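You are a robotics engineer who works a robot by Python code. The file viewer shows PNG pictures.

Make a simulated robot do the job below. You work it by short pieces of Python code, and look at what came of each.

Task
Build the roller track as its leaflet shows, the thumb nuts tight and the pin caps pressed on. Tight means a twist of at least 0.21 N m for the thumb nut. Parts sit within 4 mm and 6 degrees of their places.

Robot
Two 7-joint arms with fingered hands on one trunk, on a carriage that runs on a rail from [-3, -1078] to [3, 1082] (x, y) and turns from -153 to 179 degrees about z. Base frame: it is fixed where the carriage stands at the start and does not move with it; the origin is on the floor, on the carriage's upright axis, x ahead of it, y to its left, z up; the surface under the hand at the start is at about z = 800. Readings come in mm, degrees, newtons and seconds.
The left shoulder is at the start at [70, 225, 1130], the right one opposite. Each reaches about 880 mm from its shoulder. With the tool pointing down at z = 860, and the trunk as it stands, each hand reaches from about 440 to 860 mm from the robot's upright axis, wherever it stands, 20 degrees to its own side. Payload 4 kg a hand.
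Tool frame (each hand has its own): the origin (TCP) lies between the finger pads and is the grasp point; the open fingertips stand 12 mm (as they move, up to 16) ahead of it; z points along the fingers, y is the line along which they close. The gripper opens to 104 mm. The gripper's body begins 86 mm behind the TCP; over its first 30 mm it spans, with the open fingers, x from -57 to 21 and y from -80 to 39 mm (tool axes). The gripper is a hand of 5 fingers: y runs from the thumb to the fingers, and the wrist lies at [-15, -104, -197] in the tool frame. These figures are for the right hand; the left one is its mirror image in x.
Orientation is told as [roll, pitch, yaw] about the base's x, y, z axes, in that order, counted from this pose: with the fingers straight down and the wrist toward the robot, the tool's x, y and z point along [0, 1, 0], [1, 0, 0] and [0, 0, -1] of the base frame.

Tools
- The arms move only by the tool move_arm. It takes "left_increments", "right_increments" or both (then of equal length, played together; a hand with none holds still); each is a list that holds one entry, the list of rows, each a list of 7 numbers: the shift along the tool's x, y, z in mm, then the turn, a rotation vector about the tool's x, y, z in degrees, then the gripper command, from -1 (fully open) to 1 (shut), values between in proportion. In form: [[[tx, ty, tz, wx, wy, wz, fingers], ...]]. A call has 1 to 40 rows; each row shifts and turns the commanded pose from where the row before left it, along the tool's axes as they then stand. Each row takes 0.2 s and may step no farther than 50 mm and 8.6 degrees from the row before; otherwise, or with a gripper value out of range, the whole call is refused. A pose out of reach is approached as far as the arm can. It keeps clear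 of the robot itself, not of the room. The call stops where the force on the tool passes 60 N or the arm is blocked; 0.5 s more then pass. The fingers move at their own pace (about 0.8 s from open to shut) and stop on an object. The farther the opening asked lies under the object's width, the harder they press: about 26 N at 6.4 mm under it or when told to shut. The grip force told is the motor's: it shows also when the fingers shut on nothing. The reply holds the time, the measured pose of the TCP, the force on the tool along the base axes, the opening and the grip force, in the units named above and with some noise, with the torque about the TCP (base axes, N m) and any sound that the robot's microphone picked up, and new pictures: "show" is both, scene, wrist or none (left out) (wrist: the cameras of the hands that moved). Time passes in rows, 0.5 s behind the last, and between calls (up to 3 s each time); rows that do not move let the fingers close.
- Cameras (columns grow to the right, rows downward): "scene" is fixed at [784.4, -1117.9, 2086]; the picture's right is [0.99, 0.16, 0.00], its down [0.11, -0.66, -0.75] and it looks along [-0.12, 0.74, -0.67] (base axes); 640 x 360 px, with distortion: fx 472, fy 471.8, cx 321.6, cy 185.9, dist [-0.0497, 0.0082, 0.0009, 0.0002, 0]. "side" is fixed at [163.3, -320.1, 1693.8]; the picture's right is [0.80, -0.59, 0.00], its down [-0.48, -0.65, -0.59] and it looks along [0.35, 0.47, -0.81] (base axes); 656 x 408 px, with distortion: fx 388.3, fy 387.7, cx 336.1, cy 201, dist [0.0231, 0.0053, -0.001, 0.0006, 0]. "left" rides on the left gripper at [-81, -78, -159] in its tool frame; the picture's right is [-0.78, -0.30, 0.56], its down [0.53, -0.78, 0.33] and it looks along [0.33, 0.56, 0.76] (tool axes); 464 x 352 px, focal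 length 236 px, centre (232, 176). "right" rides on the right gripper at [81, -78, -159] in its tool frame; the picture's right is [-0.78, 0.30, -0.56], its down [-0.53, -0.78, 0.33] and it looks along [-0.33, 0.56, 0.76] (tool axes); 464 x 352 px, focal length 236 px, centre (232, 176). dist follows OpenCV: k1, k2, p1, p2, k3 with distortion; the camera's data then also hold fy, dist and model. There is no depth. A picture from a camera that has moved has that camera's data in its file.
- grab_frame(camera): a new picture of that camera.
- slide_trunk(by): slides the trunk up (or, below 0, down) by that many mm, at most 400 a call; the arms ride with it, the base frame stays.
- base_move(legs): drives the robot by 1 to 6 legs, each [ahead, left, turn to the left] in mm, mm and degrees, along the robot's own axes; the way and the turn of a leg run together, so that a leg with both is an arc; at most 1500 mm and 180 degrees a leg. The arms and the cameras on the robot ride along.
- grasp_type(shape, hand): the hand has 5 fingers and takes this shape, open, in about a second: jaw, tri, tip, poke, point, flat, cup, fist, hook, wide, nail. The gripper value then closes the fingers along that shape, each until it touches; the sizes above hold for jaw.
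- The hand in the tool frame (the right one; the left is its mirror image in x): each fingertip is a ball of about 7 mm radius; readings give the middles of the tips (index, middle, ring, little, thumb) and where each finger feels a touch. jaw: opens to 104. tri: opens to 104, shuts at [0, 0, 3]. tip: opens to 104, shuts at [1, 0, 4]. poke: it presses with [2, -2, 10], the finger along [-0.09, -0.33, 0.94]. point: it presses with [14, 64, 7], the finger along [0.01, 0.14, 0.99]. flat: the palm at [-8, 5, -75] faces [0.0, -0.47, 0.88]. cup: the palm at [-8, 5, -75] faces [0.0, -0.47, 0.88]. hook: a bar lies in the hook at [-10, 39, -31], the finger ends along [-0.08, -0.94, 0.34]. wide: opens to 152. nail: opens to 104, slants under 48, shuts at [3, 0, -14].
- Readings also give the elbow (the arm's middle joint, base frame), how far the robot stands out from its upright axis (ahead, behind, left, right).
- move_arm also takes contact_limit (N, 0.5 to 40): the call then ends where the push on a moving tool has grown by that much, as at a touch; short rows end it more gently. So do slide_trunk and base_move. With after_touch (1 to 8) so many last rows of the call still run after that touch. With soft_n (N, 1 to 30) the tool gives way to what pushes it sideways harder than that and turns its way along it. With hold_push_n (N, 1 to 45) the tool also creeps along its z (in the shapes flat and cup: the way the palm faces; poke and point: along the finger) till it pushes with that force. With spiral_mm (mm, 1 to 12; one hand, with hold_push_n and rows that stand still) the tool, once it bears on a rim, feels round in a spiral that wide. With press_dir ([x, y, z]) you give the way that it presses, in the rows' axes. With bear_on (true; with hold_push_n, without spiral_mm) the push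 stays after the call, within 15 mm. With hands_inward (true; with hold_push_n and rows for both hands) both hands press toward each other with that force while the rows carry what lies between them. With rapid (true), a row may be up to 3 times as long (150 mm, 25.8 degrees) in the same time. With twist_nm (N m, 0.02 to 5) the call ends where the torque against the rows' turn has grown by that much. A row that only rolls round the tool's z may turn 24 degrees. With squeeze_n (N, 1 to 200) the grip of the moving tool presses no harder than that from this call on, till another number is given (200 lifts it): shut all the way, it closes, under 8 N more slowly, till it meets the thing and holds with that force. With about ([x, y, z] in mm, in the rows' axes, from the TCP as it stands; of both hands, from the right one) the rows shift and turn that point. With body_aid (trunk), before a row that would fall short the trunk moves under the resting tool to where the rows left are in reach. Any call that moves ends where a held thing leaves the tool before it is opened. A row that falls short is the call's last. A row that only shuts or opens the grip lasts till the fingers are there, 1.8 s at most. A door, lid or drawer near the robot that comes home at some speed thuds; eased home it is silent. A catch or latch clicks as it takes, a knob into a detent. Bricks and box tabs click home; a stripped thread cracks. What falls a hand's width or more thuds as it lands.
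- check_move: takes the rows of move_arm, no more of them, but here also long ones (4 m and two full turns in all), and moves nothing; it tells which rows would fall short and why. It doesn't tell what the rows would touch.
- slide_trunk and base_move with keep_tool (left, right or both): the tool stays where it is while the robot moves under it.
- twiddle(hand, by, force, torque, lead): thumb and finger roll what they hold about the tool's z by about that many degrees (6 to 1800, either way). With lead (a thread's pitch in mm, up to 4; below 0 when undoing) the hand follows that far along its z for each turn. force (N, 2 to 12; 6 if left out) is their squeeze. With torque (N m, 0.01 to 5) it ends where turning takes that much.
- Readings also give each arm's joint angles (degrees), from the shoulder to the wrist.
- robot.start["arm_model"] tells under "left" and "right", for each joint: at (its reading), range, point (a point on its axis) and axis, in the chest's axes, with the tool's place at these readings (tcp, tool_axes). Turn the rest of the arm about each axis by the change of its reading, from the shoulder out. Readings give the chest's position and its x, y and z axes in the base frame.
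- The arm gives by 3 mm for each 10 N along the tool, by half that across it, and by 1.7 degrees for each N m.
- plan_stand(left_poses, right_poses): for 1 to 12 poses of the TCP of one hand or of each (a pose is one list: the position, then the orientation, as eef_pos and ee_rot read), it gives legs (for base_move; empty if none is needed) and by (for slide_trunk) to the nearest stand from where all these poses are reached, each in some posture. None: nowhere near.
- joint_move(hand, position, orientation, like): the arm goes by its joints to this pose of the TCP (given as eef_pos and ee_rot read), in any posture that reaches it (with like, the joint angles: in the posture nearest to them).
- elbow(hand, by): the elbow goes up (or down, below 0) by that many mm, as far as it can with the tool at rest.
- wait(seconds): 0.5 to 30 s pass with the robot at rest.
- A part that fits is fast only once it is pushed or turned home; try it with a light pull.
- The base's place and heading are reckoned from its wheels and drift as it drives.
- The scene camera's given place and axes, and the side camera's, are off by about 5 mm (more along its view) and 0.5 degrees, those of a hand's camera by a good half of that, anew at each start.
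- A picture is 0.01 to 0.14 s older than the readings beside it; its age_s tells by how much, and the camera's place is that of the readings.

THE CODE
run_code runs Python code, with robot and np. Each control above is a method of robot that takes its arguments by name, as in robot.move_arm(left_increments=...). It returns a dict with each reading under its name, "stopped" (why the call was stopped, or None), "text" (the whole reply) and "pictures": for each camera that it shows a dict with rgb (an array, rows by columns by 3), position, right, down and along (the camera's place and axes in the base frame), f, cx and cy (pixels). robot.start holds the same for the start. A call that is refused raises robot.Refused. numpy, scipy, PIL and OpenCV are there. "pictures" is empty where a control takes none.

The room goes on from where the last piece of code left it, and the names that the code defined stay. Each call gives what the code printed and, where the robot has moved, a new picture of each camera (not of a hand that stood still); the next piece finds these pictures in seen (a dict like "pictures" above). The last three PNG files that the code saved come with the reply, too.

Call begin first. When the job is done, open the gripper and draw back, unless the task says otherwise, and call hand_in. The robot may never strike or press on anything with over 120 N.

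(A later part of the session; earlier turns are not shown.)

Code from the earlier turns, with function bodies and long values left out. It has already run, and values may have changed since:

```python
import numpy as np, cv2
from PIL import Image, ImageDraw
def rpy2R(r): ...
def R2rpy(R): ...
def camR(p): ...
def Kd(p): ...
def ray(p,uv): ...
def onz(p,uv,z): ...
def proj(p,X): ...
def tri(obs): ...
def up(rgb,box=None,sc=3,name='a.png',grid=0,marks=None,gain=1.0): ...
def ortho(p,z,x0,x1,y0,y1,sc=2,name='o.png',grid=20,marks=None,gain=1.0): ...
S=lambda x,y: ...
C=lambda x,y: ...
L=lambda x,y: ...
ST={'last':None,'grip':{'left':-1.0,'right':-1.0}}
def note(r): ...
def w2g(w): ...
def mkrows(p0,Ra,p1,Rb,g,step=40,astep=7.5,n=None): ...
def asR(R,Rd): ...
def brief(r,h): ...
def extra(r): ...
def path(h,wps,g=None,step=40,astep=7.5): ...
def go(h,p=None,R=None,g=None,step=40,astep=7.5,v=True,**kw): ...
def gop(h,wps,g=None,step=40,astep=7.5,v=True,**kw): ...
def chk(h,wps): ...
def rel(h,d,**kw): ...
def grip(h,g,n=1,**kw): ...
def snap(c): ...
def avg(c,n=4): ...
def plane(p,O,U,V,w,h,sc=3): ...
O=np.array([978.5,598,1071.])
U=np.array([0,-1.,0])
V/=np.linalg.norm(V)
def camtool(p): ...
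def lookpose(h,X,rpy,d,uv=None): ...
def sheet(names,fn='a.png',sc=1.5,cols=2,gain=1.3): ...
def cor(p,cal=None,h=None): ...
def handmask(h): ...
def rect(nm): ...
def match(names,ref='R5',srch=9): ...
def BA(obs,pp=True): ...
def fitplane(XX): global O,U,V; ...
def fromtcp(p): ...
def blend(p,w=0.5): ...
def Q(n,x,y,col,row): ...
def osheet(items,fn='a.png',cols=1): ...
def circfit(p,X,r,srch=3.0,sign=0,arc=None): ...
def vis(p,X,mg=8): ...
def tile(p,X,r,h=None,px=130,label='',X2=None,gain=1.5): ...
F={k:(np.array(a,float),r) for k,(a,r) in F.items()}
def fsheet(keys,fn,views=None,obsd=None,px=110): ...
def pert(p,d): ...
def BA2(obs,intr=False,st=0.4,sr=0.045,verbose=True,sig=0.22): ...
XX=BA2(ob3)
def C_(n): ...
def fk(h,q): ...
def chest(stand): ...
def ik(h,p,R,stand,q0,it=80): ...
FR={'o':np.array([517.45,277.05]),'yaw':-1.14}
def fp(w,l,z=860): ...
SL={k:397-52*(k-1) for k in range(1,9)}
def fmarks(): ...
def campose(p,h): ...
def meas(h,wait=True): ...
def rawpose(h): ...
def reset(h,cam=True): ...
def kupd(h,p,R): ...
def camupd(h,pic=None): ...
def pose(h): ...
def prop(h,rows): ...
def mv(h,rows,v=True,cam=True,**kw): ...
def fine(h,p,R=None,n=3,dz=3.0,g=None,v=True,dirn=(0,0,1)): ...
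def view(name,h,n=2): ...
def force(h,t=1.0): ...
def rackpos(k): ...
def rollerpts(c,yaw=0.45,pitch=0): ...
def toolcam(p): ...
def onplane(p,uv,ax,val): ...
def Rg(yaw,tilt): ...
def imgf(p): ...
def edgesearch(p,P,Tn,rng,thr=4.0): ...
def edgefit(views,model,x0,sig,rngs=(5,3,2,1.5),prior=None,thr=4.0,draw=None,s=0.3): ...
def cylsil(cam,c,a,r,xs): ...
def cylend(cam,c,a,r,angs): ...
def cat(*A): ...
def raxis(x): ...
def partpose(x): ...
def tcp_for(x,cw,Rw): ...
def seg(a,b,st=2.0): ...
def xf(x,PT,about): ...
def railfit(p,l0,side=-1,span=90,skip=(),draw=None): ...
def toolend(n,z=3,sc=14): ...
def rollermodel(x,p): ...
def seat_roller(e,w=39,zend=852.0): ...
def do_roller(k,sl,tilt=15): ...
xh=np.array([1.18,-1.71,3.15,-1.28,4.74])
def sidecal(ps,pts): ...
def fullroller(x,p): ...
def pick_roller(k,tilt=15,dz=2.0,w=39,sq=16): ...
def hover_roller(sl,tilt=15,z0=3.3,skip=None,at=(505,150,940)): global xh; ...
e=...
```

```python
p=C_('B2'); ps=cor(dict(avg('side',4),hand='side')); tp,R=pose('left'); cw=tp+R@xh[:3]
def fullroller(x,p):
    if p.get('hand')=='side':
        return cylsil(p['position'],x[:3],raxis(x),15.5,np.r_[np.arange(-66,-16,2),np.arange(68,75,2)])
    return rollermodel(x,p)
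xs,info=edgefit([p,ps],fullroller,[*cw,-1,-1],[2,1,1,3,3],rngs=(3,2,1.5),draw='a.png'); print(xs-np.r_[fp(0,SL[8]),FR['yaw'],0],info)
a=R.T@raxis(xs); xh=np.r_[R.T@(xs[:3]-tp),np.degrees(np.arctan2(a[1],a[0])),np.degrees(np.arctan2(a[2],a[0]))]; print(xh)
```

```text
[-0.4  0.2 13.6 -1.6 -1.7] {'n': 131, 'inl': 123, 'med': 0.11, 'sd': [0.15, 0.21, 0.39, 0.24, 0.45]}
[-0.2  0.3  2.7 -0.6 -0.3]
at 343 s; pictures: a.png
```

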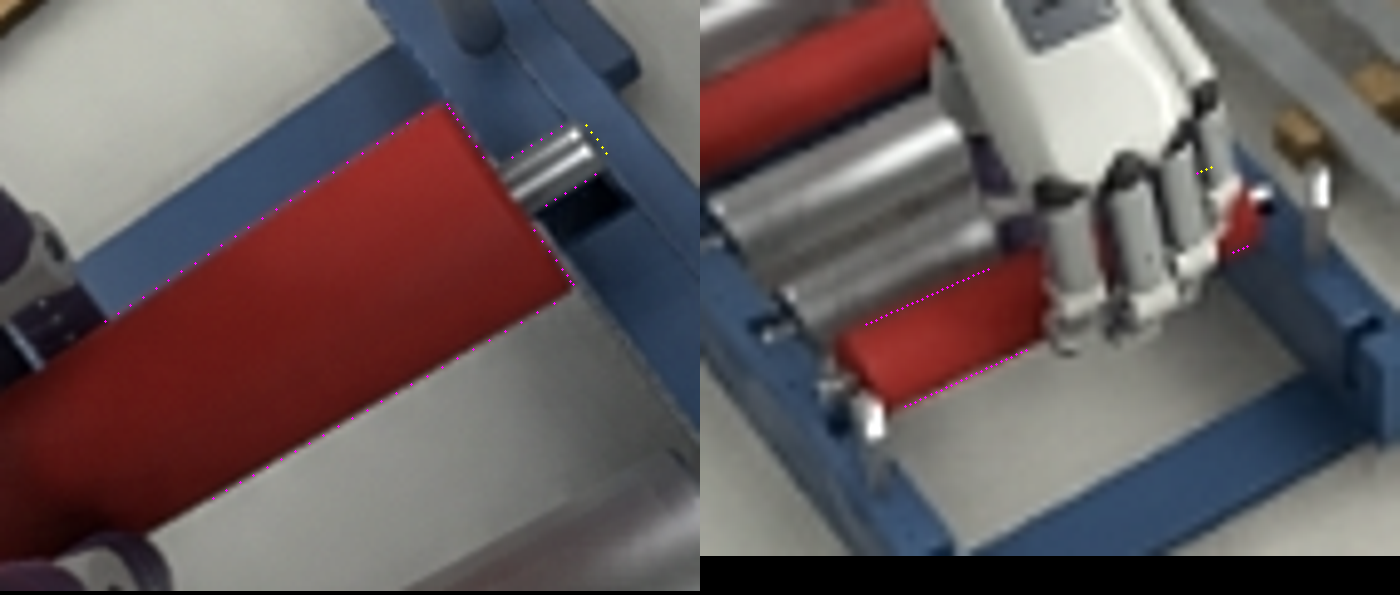

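```python
xh=np.array([0.2,0.3,2.8,-0.9,-0.6])
T,Rt=tcp_for(xh,fp(0,SL[8],871)+[0.6,0.3,0],Rg(FR['yaw'],0)); r=fine('left',T,Rt,n=1,dz=4)
print(seat_roller(np.zeros(3),w=35,zend=853.0)); up(snap('side'),(190,60,380,230),6,'b.png',gain=1.2)
```

```text
fine left est [518.9 310.5 874. ] [-0.62, 0.11, -92.01] F [0.0, -0.5, -1.5] w 25.8
t=347.9 left pos=[520.4, 309.3, 855.6] rot=[-0.7, 0.1, -92.1] F=[0.3, 0.2, -0.4] T=[-0.01, -0.03, -0.06] w=25.8 gf=15.6 stop=None est [519.3 310.2 856.1] left_touch: [[-6.2, 17.1, 2.9], [10.8, 15.7, 3.4], [27.1, 14.5, 1.9], -, [0.4, -15.6, 3.6]]
centre z 852.9 F [-0.   0.  -1.8] T [0.0, 0.0, -0.04]
t=352.2 left pos=[519.1, 309.7, 886.5] rot=[-0.7, 0.2, -92.0] F=[-0.7, 0.3, 0.5] T=[0.04, -0.02, 0.03] w=35.0 gf=0.1 stop=None est [519.1 310.2 886.4] 
True
at 353 s; pictures: scene, left, side, c.png, b.png
```

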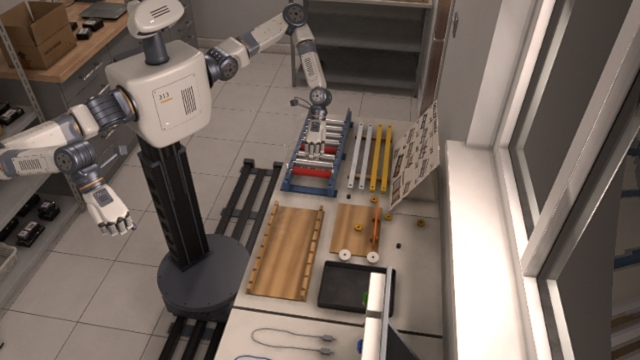

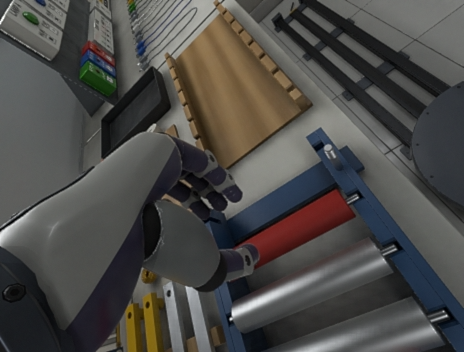

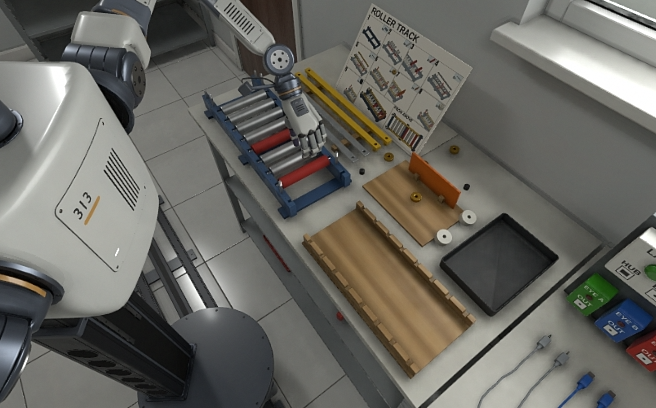

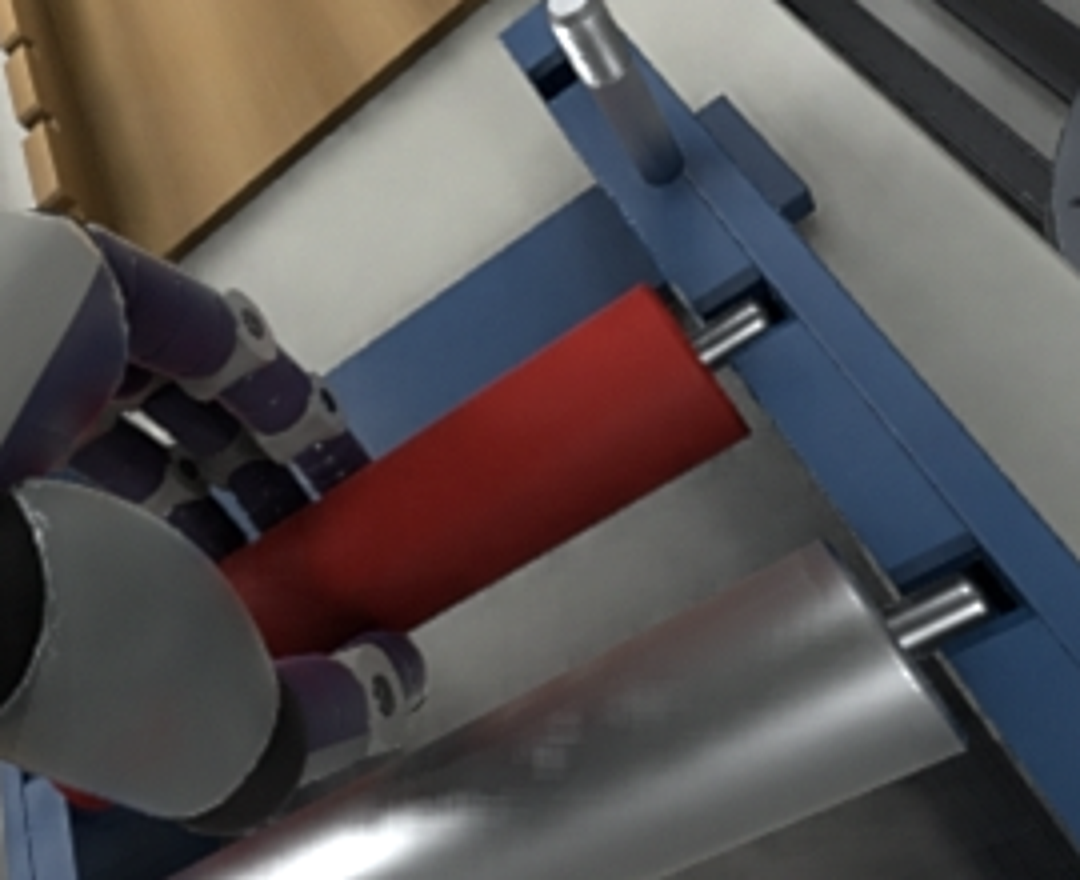

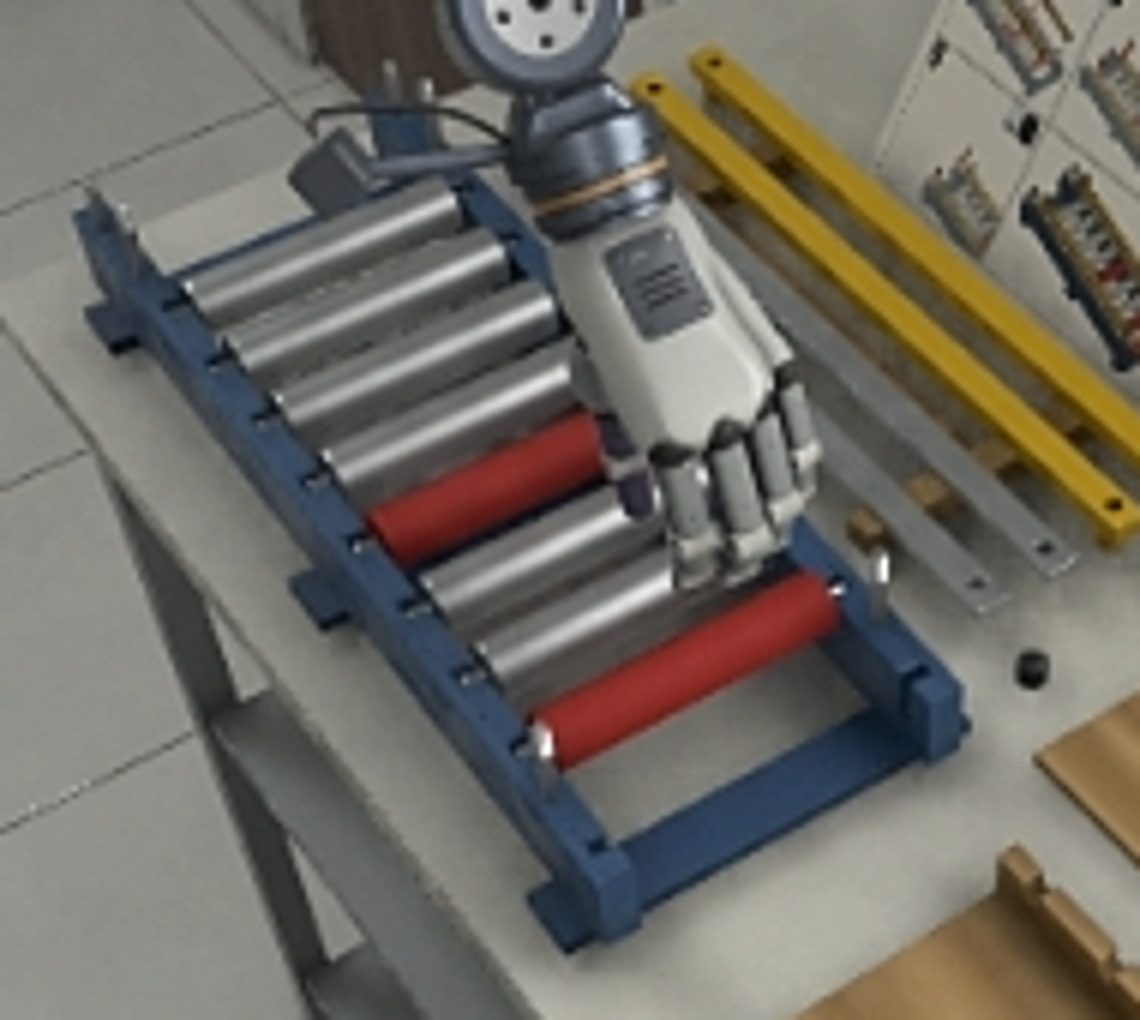

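```python
n_=np.cross(U,V); 
for z in (800,820,825,830,850): print(z,O[0]-(n_[1]*(400-O[1])+n_[2]*(z-O[2]))/n_[0])
r=ST['last']; print(r['left_joint angles'],r['right_joint angles'])
for zt in (1080,1150,1220,1300):
    print('trunk',zt)
    for p,rp in (([812,0,825],[0,-15,0]),([812,0,825],[0,0,0]),([768,0,825],[0,0,0]),([680,0,823],[0,0,0]),([610,0,920],[0,0,0]),([430,0,920],[0,0,0]),([430,0,875],[0,0,0])):
        o=[]
        for h,y,q0 in (('left',660,[50,60,-15,90,70,-90,20]),('right',340,[50,60,-15,90,70,-90,20]),('right',340,[90,33,-62,98,-120,90,-125])):
            q,e,m,el=ik(h,[p[0],y,p[2]],rp,(500,0,zt),q0,50); o.append(round(m) if e<1 else -round(e))
        print('  ',p,rp,o,q)
```

```text
800 833.6678750221917
820 845.0412992375443
825 847.8846552913824
830 850.7280113452206
850 862.1014355605732
[-6.4, 104.2, -33.2, 115.7, 137.7, -25.4, -76.1] [132.5, 86.1, -114.0, 117.5, -98.3, 73.4, -147.4]
trunk 1080
   [812, 0, 825] [0, -15, 0] [40, 40, 36] [  88.6   21.8 -106.1   57.  -127.7   38.3 -118.3]
   [812, 0, 825] [0, 0, 0] [32, 32, 22] [  86.9   12.1  -97.1   34.6 -102.8   49.5 -150.3]
   [768, 0, 825] [0, 0, 0] [42, 42, 37] [  89.5   22.5 -100.8   57.3 -110.1   51.5 -134.7]
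   [680, 0, 823] [0, 0, 0] [39, 39, 42] [  90.3   35.1 -100.6   85.6 -121.9   58.5 -117.4]
   [610, 0, 920] [0, 0, 0] [33, 33, 40] [ 100.2   43.   -97.   103.6 -116.2   71.1 -113.7]
   [430, 0, 920] [0, 0, 0] [4, 4, 4] [ 103.7   54.9  -95.8  140.2 -117.8   84.8  -92.7]
   [430, 0, 875] [0, 0, 0] [3, 3, 3] [  94.5   54.9  -96.7  140.7 -127.8   84.2  -91.1]
trunk 1150
   [812, 0, 825] [0, -15, 0] [37, 37, 30] [  81.8   18.8 -107.3   50.6 -133.5   32.7 -113.8]
   [812, 0, 825] [0, 0, 0] [24, 24, 18] [  80.2    8.1  -96.9   25.9 -102.7   43.1 -153.7]
   [768, 0, 825] [0, 0, 0] [39, 39, 39] [  83.3   20.2 -102.8   52.7 -113.    45.2 -133. ]
   [680, 0, 823] [0, 0, 0] [44, 44, 36] [  83.4   33.4 -102.2   82.  -128.4   53.2 -113.9]
   [610, 0, 920] [0, 0, 0] [35, 35, 39] [  92.    42.9  -98.2  103.7 -124.9   67.1 -110. ]
   [430, 0, 920] [0, 0, 0] [4, 4, 4] [  89.2   54.8  -97.   140.3 -133.3   83.8  -90.7]
   [430, 0, 875] [0, 0, 0] [5, 5, 5] [  79.8   54.5  -97.3  138.5 -142.9   82.5  -90.4]
trunk 1220
   [812, 0, 825] [0, -15, 0] [33, 33, 28] [  74.5   13.3 -108.6   38.8 -136.5   25.3 -111.6]
   [812, 0, 825] [0, 0, 0] [-15, -15, -17] [  73.3    3.9  -99.2   17.   -98.8   36.  -157.7]
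   [768, 0, 825] [0, 0, 0] [35, 35, 38] [  76.6   16.  -104.    43.6 -113.8   38.3 -134.2]
   [680, 0, 823] [0, 0, 0] [47, 47, 30] [  76.6   30.4 -103.7   75.7 -134.2   47.3 -111. ]
   [610, 0, 920] [0, 0, 0] [37, 37, 31] [  83.7   41.8  -99.3  101.1 -133.5   62.7 -106.8]
   [430, 0, 920] [0, 0, 0] [7, 7, 7] [  74.8   54.1  -97.3  137.  -147.8   81.5  -90.3]
   [430, 0, 875] [0, 0, 0] [11, 11, 8] [  66.7   53.2  -97.4  133.2 -155.9   78.8  -90.1]
trunk 1300
   [812, 0, 825] [0, -15, 0] [-10, -10, -9] [  63.    -1.1 -106.1    6.9 -114.9   11.6 -138.2]
   [812, 0, 825] [0, 0, 0] [-54, -53, -46] [  68.     4.7 -108.5   18.8  -98.4   26.5 -149.5]
   [768, 0, 825] [0, 0, 0] [17, 18, 17] [  66.6    4.9 -100.1   19.5 -106.3   29.5 -150. ]
   [680, 0, 823] [0, 0, 0] [42, 42, 25] [  68.9   25.2 -105.4   64.4 -139.2   39.4 -108.4]
   [610, 0, 920] [0, 0, 0] [43, 43, 22] [  74.6   39.2 -100.3   95.1 -142.4   57.  -103.4]
   [430, 0, 920] [0, 0, 0] [14, 14, 3] [  61.2   52.2  -97.6  129.5 -161.3   76.3  -89.7]
   [430, 0, 875] [0, 0, 0] [20, 20, -27] [  58.1   50.1 -101.3  124.  -164.    72.2  -86.6]
at 353 s; pictures: none, as the robot has not moved
```

```python
fitplane(XX); n_=np.cross(U,V); print([round(O[0]-(n_[1]*(400-O[1])+n_[2]*(z-O[2]))/n_[0],1) for z in (800,825,850)])
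r=go('left',[600,300,1100],[0,0,-45]); print(r['left_joint angles'])
r=note(robot.base_move(legs=[[0,0,35]])); print(r['robot x, y, heading'],r['stopped'])
r=note(robot.base_move(legs=[[0,500-r['robot x, y, heading'][1],0]])); print(r['robot x, y, heading'],r['stopped'])
r=note(robot.slide_trunk(by=-60)); print(r['text'])
reset('left');reset('right')
```

```text
plane n [-0.8658, 0.0051, 0.5003] rms 0.25024104795922175
[np.float64(835.9), np.float64(850.4), np.float64(864.8)]
t=355.2 left pos=[601.5, 300.1, 1101.5] rot=[-0.1, -0.1, -45.1] F=[0.1, 1.3, -1.0] T=[0.01, -0.02, 0.03] w=35.0 gf=0.0 stop=None est [ 601.2  299.7 1101. ] 
[-4.8, 135.7, -28.0, 122.7, 135.1, -7.0, -13.0]
[2.9, 204.7, -0.3] None
[-2.6, 501.0, -0.6] None
time_s: 361.3
left_eef_pos: [442.0, 920.0, 1041.1]
left_ee_rot: [0.1, -0.1, -10.7]
left_force: [0.1, 0.3, -0.3]
left_ft_torque: [-0.01, 0.02, -0.01]
left_width: 35.0
left_grasp_force: 0.1
left_shape: jaw
left_fingertips: [[-6.5, 23.9, 3.8], [10.7, 24.4, 3.5], [26.9, 24.7, -0.1], [42.2, 27.4, -11.4], [-0.3, -25.6, 2.6]]
left_joint angles: [-4.6, 135.6, -28.0, 122.7, 134.2, -7.1, -12.3]
left_elbow: [113.2, 969.0, 1461.4]
right_eef_pos: [478.1, 97.4, 1137.7]
right_ee_rot: [0.2, 0.1, -0.6]
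right_force: [0.1, 0.6, -0.1]
right_ft_torque: [0.02, -0.04, 0.02]
right_width: 96.2
right_grasp_force: 0.1
right_shape: fist
right_fingertips: [[6.2, -4.9, -58.2], [-9.8, -7.2, -57.2], [-25.2, -9.4, -61.7], [-36.6, -8.4, -67.7], [19.5, 16.8, -18.6]]
right_joint angles: [132.4, 86.2, -114.0, 117.5, -98.3, 73.4, -147.5]
right_elbow: [100.2, -62.6, 1249.4]
trunk travel left (down, up): [-722.0, 218.0]
robot x, y, heading: [-2.6, 501.1, -0.6]
stands out: [524.0, 228.0, 801.0, 1800.0]
chest position: [-0.4, 503.7, 1227.2]
chest axes: [[0.9999, -0.0101, 0.0002], [0.0101, 0.9999, 0.0001], [-0.0002, -0.0001, 1.0]]
at 361 s; pictures: scene, right, left, side
```

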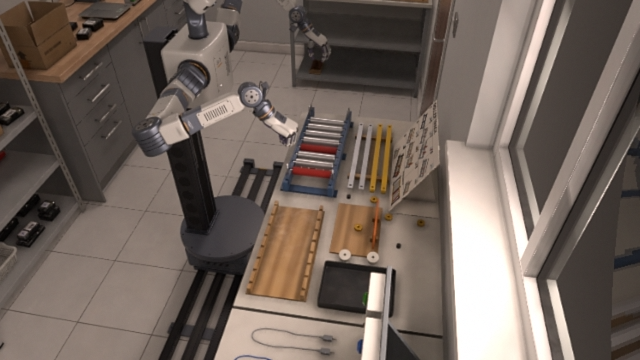

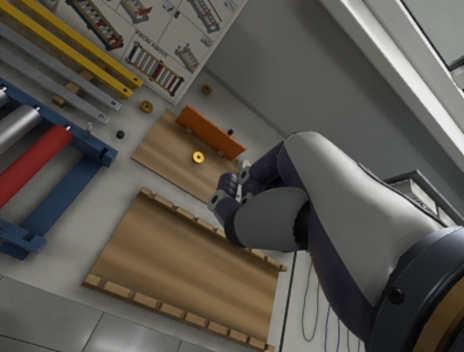

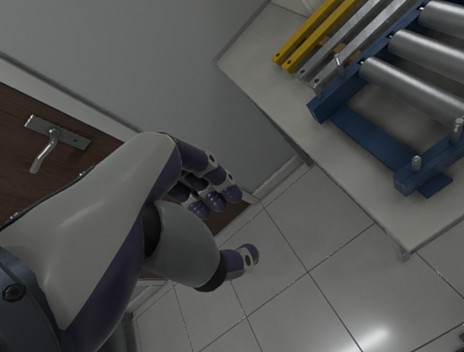

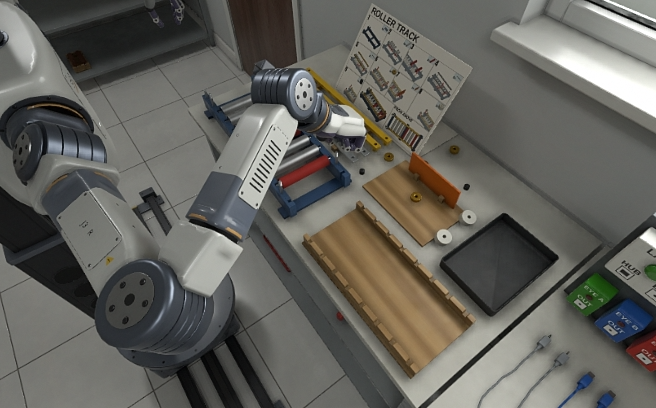

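```python
stand=(501,-0.6,1225)
ql,e,m,el=ik('left',[600,720,1020],[0,0,0],stand,[50,60,-15,90,70,-90,20]); print(ql,e,m,el)
qr,e,m,el=ik('right',[600,280,1020],[0,0,0],stand,ql); print(qr,e,m,el)
def jmove(h,p,rpy,like=None):
    kw={} if like is None else {'like':[float(a) for a in like]}
    r=note(robot.joint_move(hand=h,position=[float(a) for a in p],orientation=[float(a) for a in rpy],**kw)); reset(h); print(brief(r,h),r[h+'_joint angles'],extra(r)); return r
r=jmove('left',[600,720,1060],[0,0,0],ql)
r=jmove('right',[560,250,1120],[0,0,0],qr)
```

```text
[ 76.   52.3 -73.4 107.4  53.3 -75.9  55.8] 2.8721781024765597e-13 36.63674187320892 [ 293.   980.1 1176.5]
[ 79.6  51.2 -78.  106.3  54.6 -73.8  56.5] 4.5262358845815393e-13 37.69466836831796 [ 290.3   20.3 1188. ]
t=364.9 left pos=[600.5, 720.6, 1059.4] rot=[0.1, 0.0, -0.2] F=[-0.1, -0.4, -1.4] T=[-0.03, 0.01, -0.01] w=34.8 gf=0.2 stop=None [77.2, 51.3, -68.2, 107.3, 56.1, -81.3, 53.1] 
t=370.5 right pos=[559.4, 249.7, 1119.6] rot=[0.1, 0.1, 0.0] F=[0.3, 0.8, 0.1] T=[0.01, -0.01, 0.01] w=96.2 gf=0.1 stop=None [88.8, 57.9, -71.3, 112.4, 66.9, -84.1, 52.0]
at 370 s; pictures: scene, right, left, side
```

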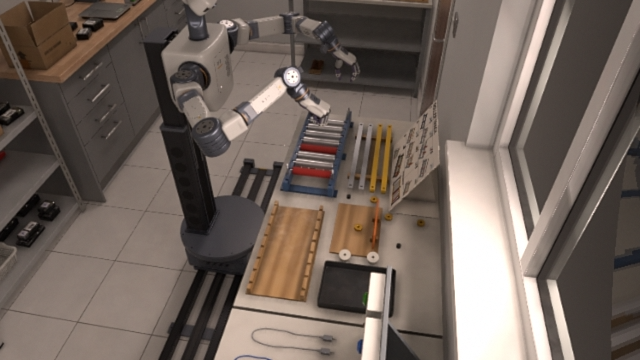

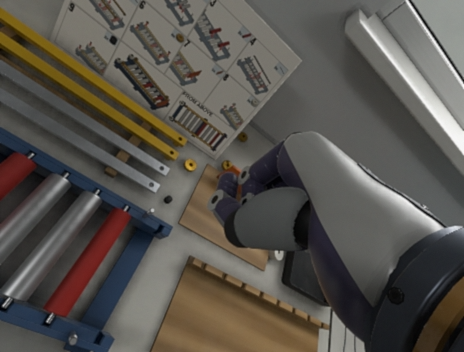

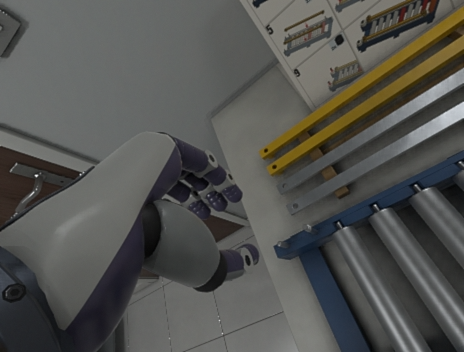

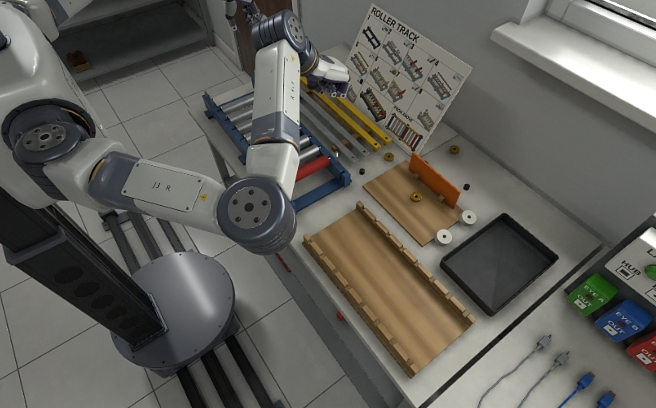

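```python
r=note(robot.grasp_type(shape='jaw',hand='right')); ST['grip']['right']=-1
def look(nm,h,p,R=(0,0,0),g=None):
    r=fine(h,p,R,n=2,g=g,v=False); return view(nm,h,3)
g30=w2g(30)
look('D1','left',[740,800,930],g=g30); look('D2','left',[650,790,960]); look('D3','left',[480,800,960]); look('D4','left',[690,680,930],[0,0,20])
go('left',[600,760,1020],[0,0,0])
look('E1','right',[740,215,960],g=g30); look('E2','right',[650,195,960]); look('E3','right',[480,195,960]); look('E4','right',[690,320,950],[0,0,-20])
go('right',[600,240,1020],[0,0,0])
sheet(['D1','D2','D3','D4'],'a.png'); sheet(['E1','E2','E3','E4'],'b.png')
```

```text
t=393.5 left pos=[599.9, 760.7, 1019.3] rot=[0.2, 0.1, 0.4] F=[0.5, 0.4, 0.3] T=[-0.01, 0.0, -0.01] w=30.5 gf=0.1 stop=None est [ 599.6  760.4 1019.3] 
t=409.0 right pos=[600.5, 240.4, 1023.4] rot=[0.5, -0.1, -0.1] F=[0.1, 0.1, 0.7] T=[-0.02, -0.03, 0.05] w=29.2 gf=0.1 stop=None est [ 600.6  240.2 1022.7]
at 409 s; pictures: scene, right, left, side, a.png, b.png
```

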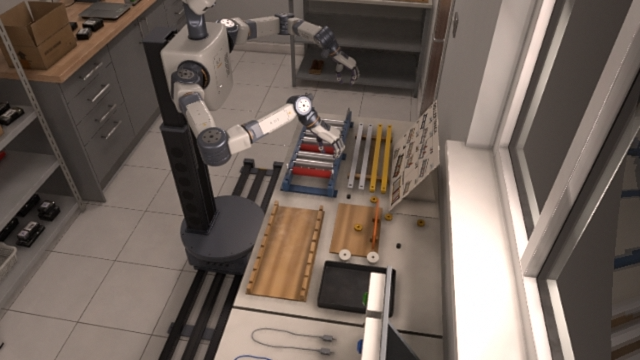

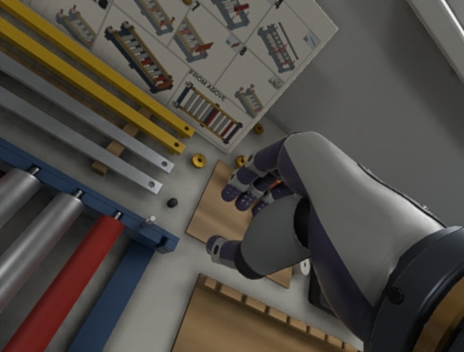

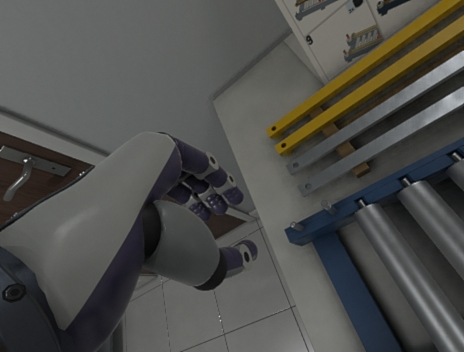

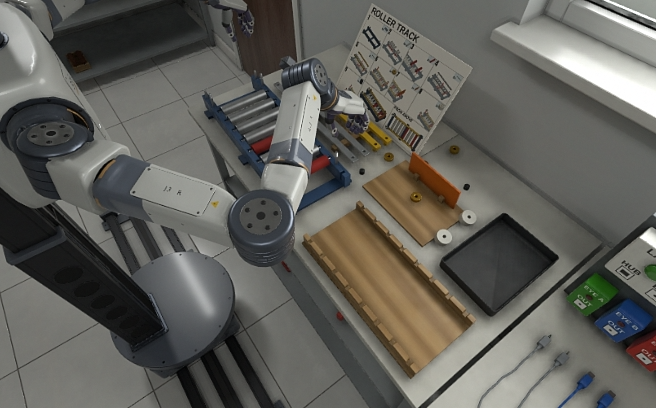

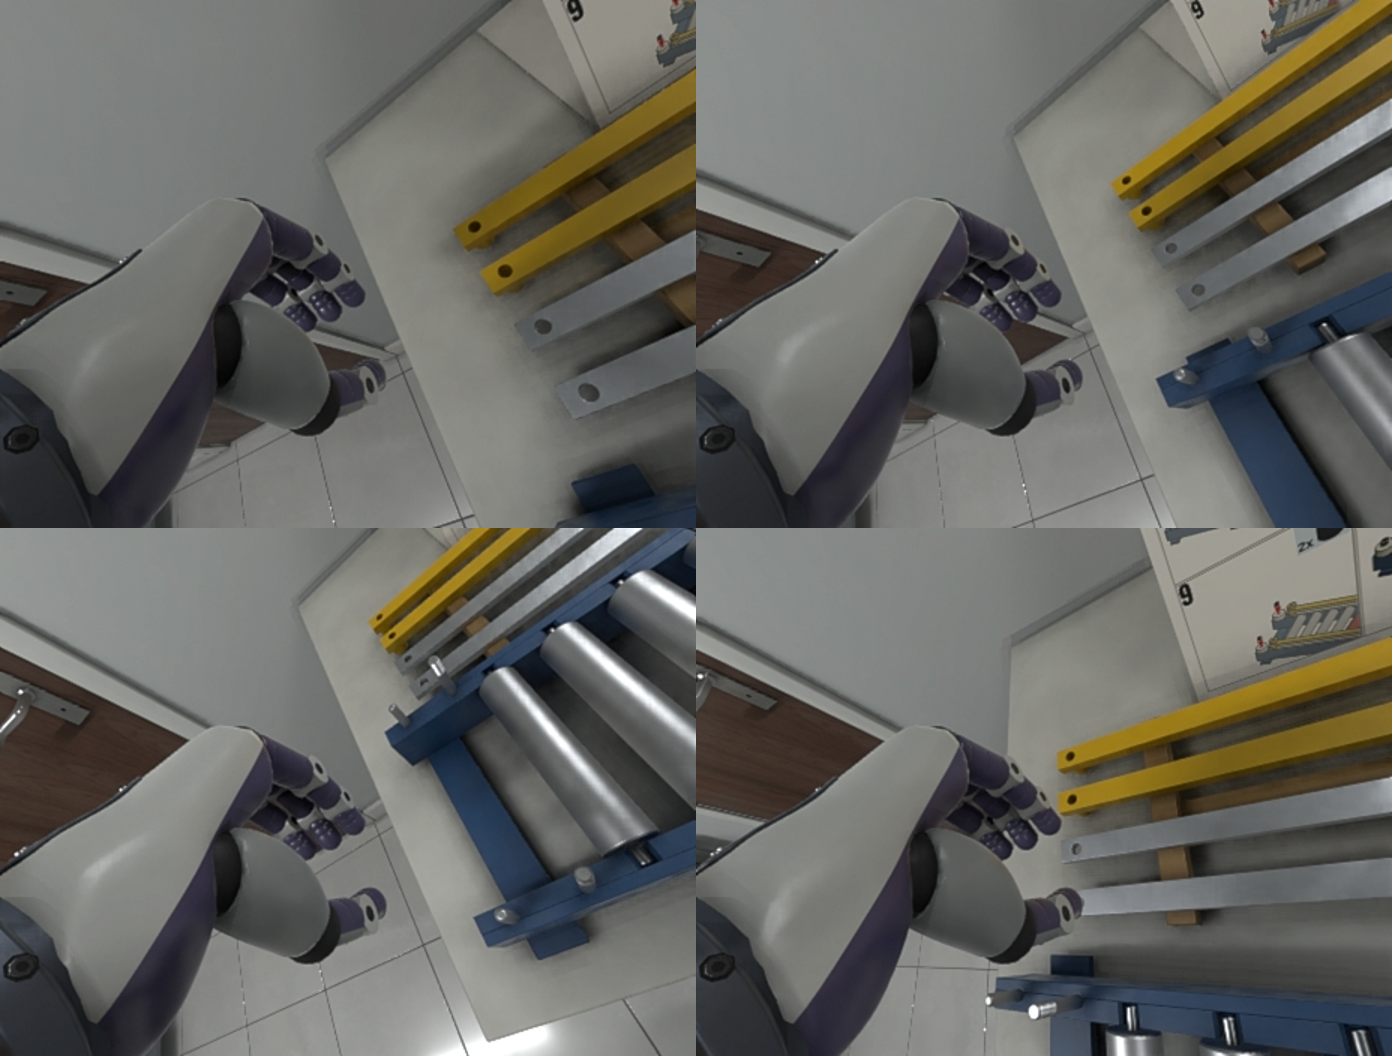

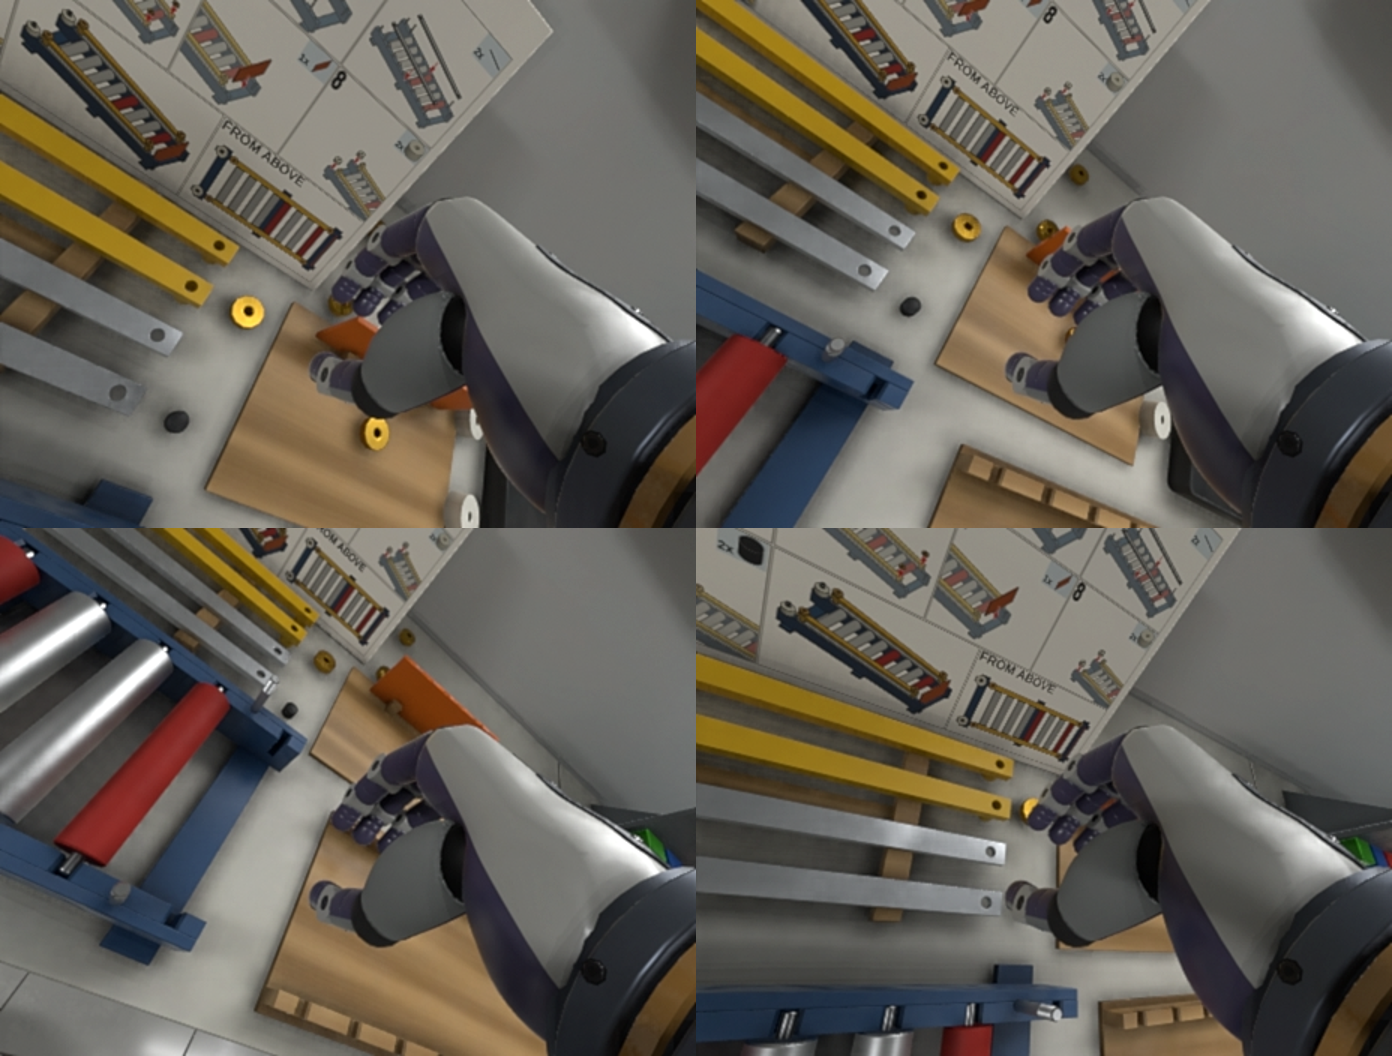

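```python
F.update({'sNm':(fp(-90,0,908),3.4),'sFm':(fp(90,0,908),3.4),'sNp':(fp(-90,430,908),3.4),'sFp':(fp(90,430,908),3.4),
 'g2m':(np.array([679.9,290.2,825.4]),4.8),'g1m':(np.array([724,290,825.5]),4.8),'y2m':(np.array([768.1,289.9,829.7]),4.8),'y1m':(np.array([812,289.8,829.7]),4.8),
 'g2p':(np.array([681.5,720.2,825.4]),4.8),'g1p':(np.array([725.5,720,825.5]),4.8),'y2p':(np.array([769.6,719.9,829.7]),4.8),'y1p':(np.array([813.5,719.8,829.7]),4.8)})
use={'sNm':['E3'],'sFm':['E2','E4','E3'],'sNp':['D3'],'sFp':['D2','D4','D3'],'g2m':['E1','E2','E4'],'g1m':['E1','E2','E4'],'y2m':['E1','E2','E4'],'y1m':['E1','E2','E4'],'g2p':['D1','D2'],'g1p':['D1','D2','D4'],'y2p':['D1','D2','D4'],'y1p':['D1','D2','D4']}
od={}
for k,vs in use.items():
    for n in vs: od[k,n],sc_=circfit(C_(n),F[k][0],F[k][1],5.0,1 if k[0] in 'gy' else 0)
    print(k,[ (od[k,n]-F[k][0])[:2] for n in vs], tri([(C_(n),proj(C_(n),od[k,n])) for n in vs]) if len(vs)>1 else '')
fsheet(list(use),'a.png',views=['D1','D2','D3','D4','E1','E2','E3','E4'],obsd=od)
up(C_('D1'),(280,90,464,300),6,'b.png',gain=1.7)
```

```text
sNm [array([ 0.1, -1.1])] 
sFm [array([ 0. , -0.8]), array([-0.2, -0.1]), array([-5. ,  4.2])] (array([606.7, 276.2, 906.3]), [2.0, 2.0, 3.8])
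sNp [array([0.6, 0.8])] 
sFp [array([0.5, 0.5]), array([1.2, 0.4]), array([-0.9,  0.1])] (array([616.8, 705.7, 906.9]), [0.1, 0.6, 0.6])
g2m [array([-0.1, -0.6]), array([ 0. , -0.5]), array([-0.8,  0. ])] (array([679.7, 289.7, 824.9]), [0.2, 0.4, 0.5])
g1m [array([-0.2, -0.6]), array([-0.1, -0.5]), array([-0.9,  0.1])] (array([723.8, 289.5, 824.8]), [0.2, 0.4, 0.5])
y2m [array([-0.4, -0.6]), array([-0.1, -0.5]), array([-1.1,  0. ])] (array([767.7, 289.4, 829.3]), [0.2, 0.4, 0.6])
y1m [array([-0.2, -0.8]), array([-0.1, -0.4]), array([-1.2,  0. ])] (array([811.7, 289.3, 829.3]), [0.3, 0.4, 0.6])
g2p [array([-0.9,  0.4]), array([-0.5,  0. ])] (array([680.6, 720.4, 826.5]), [0.2, 0.2])
g1p [array([-0.9,  0.6]), array([-0.4,  0. ]), array([-0.1,  0.4])] (array([725. , 720.3, 825.7]), [0.5, 0.3, 0.3])
y2p [array([-0.6,  0.5]), array([-0.4,  0. ]), array([0.1, 0.4])] (array([769.3, 720.2, 829.8]), [0.4, 0.3, 0.4])
y1p [array([-0.4,  0.6]), array([ 0. , -0.1]), array([0.6, 0.4])] (array([813.6, 720. , 829.7]), [0.5, 0.4, 0.5])
at 409 s; pictures: a.png, b.png
```

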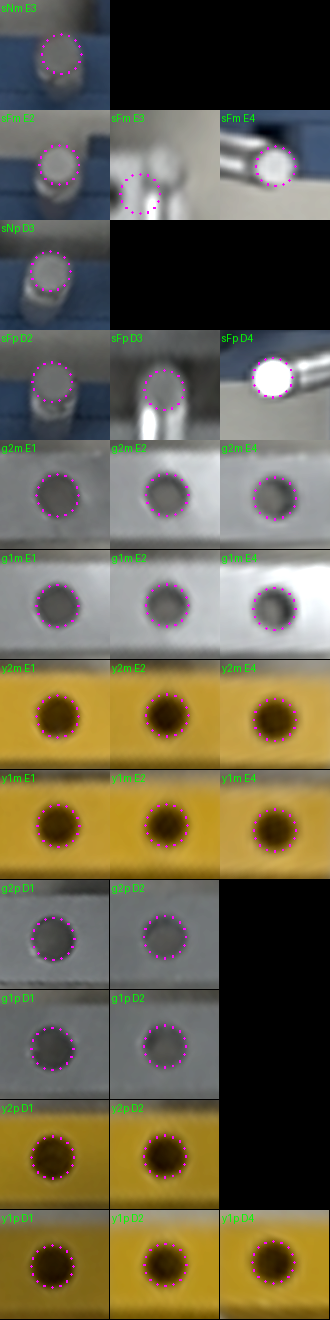

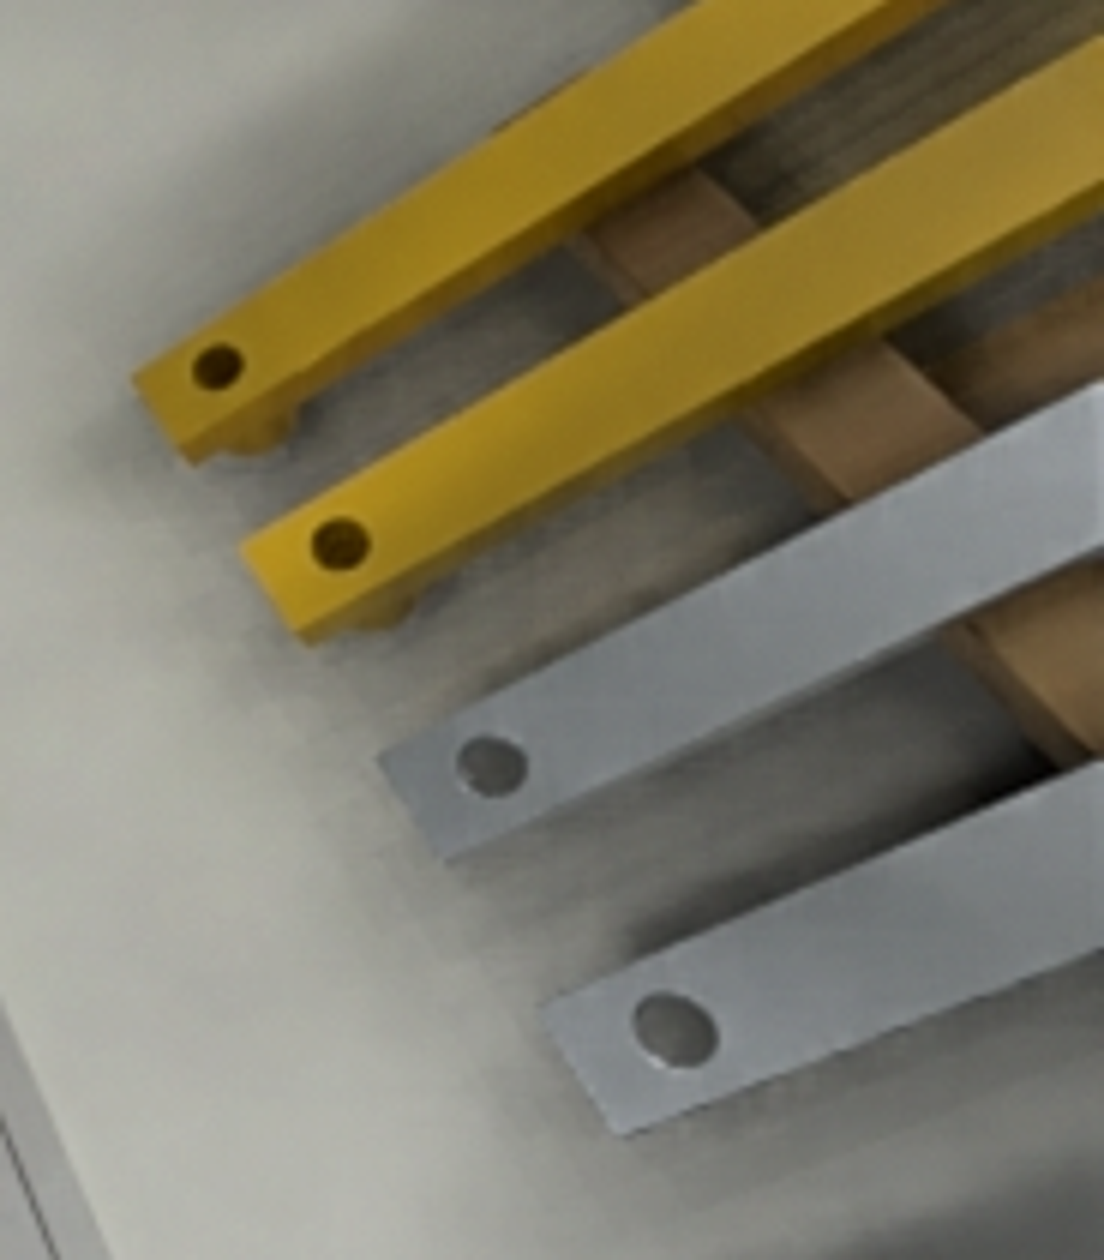

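```python
def vert(p,A,B,z0,z1,sc=8,gain=1.6,grid=5):
    A=np.array([A[0],A[1],z1],float);u=np.array([B[0]-A[0],B[1]-A[1],0.]);L=np.linalg.norm(u);u/=L
    im=Image.fromarray(np.clip(plane(p,A,u,np.array([0,0,-1.]),L,z1-z0,sc)*gain,0,255).astype(np.uint8)); dr=ImageDraw.Draw(im)
    for z in np.arange(np.ceil(z0/grid)*grid,z1,grid):
        dr.text((0,(z1-z)*sc-5),str(int(z)),fill=(0,255,0))
        for t in np.arange(0,L,10): dr.line([(t*sc-2,(z1-z)*sc),(t*sc+2,(z1-z)*sc)],fill=(0,255,0))
    return im
osheet([vert(C_('D3'),(759.4,740),(759,620),798,836),vert(C_('L13'),(758,380),(757.6,260),798,836),vert(C_('L13'),(670,380),(669.6,260),798,836),vert(C_('D1'),(803.6,740),(803.3,620),798,836)],'a.png')
osheet([ortho(C_('D1'),825.5,660,740,640,745,8,None,5,gain=1.6),ortho(C_('D1'),829.7,750,830,640,745,8,None,5,gain=1.6)],'b.png')
```

```text
at 409 s; pictures: a.png, b.png
```

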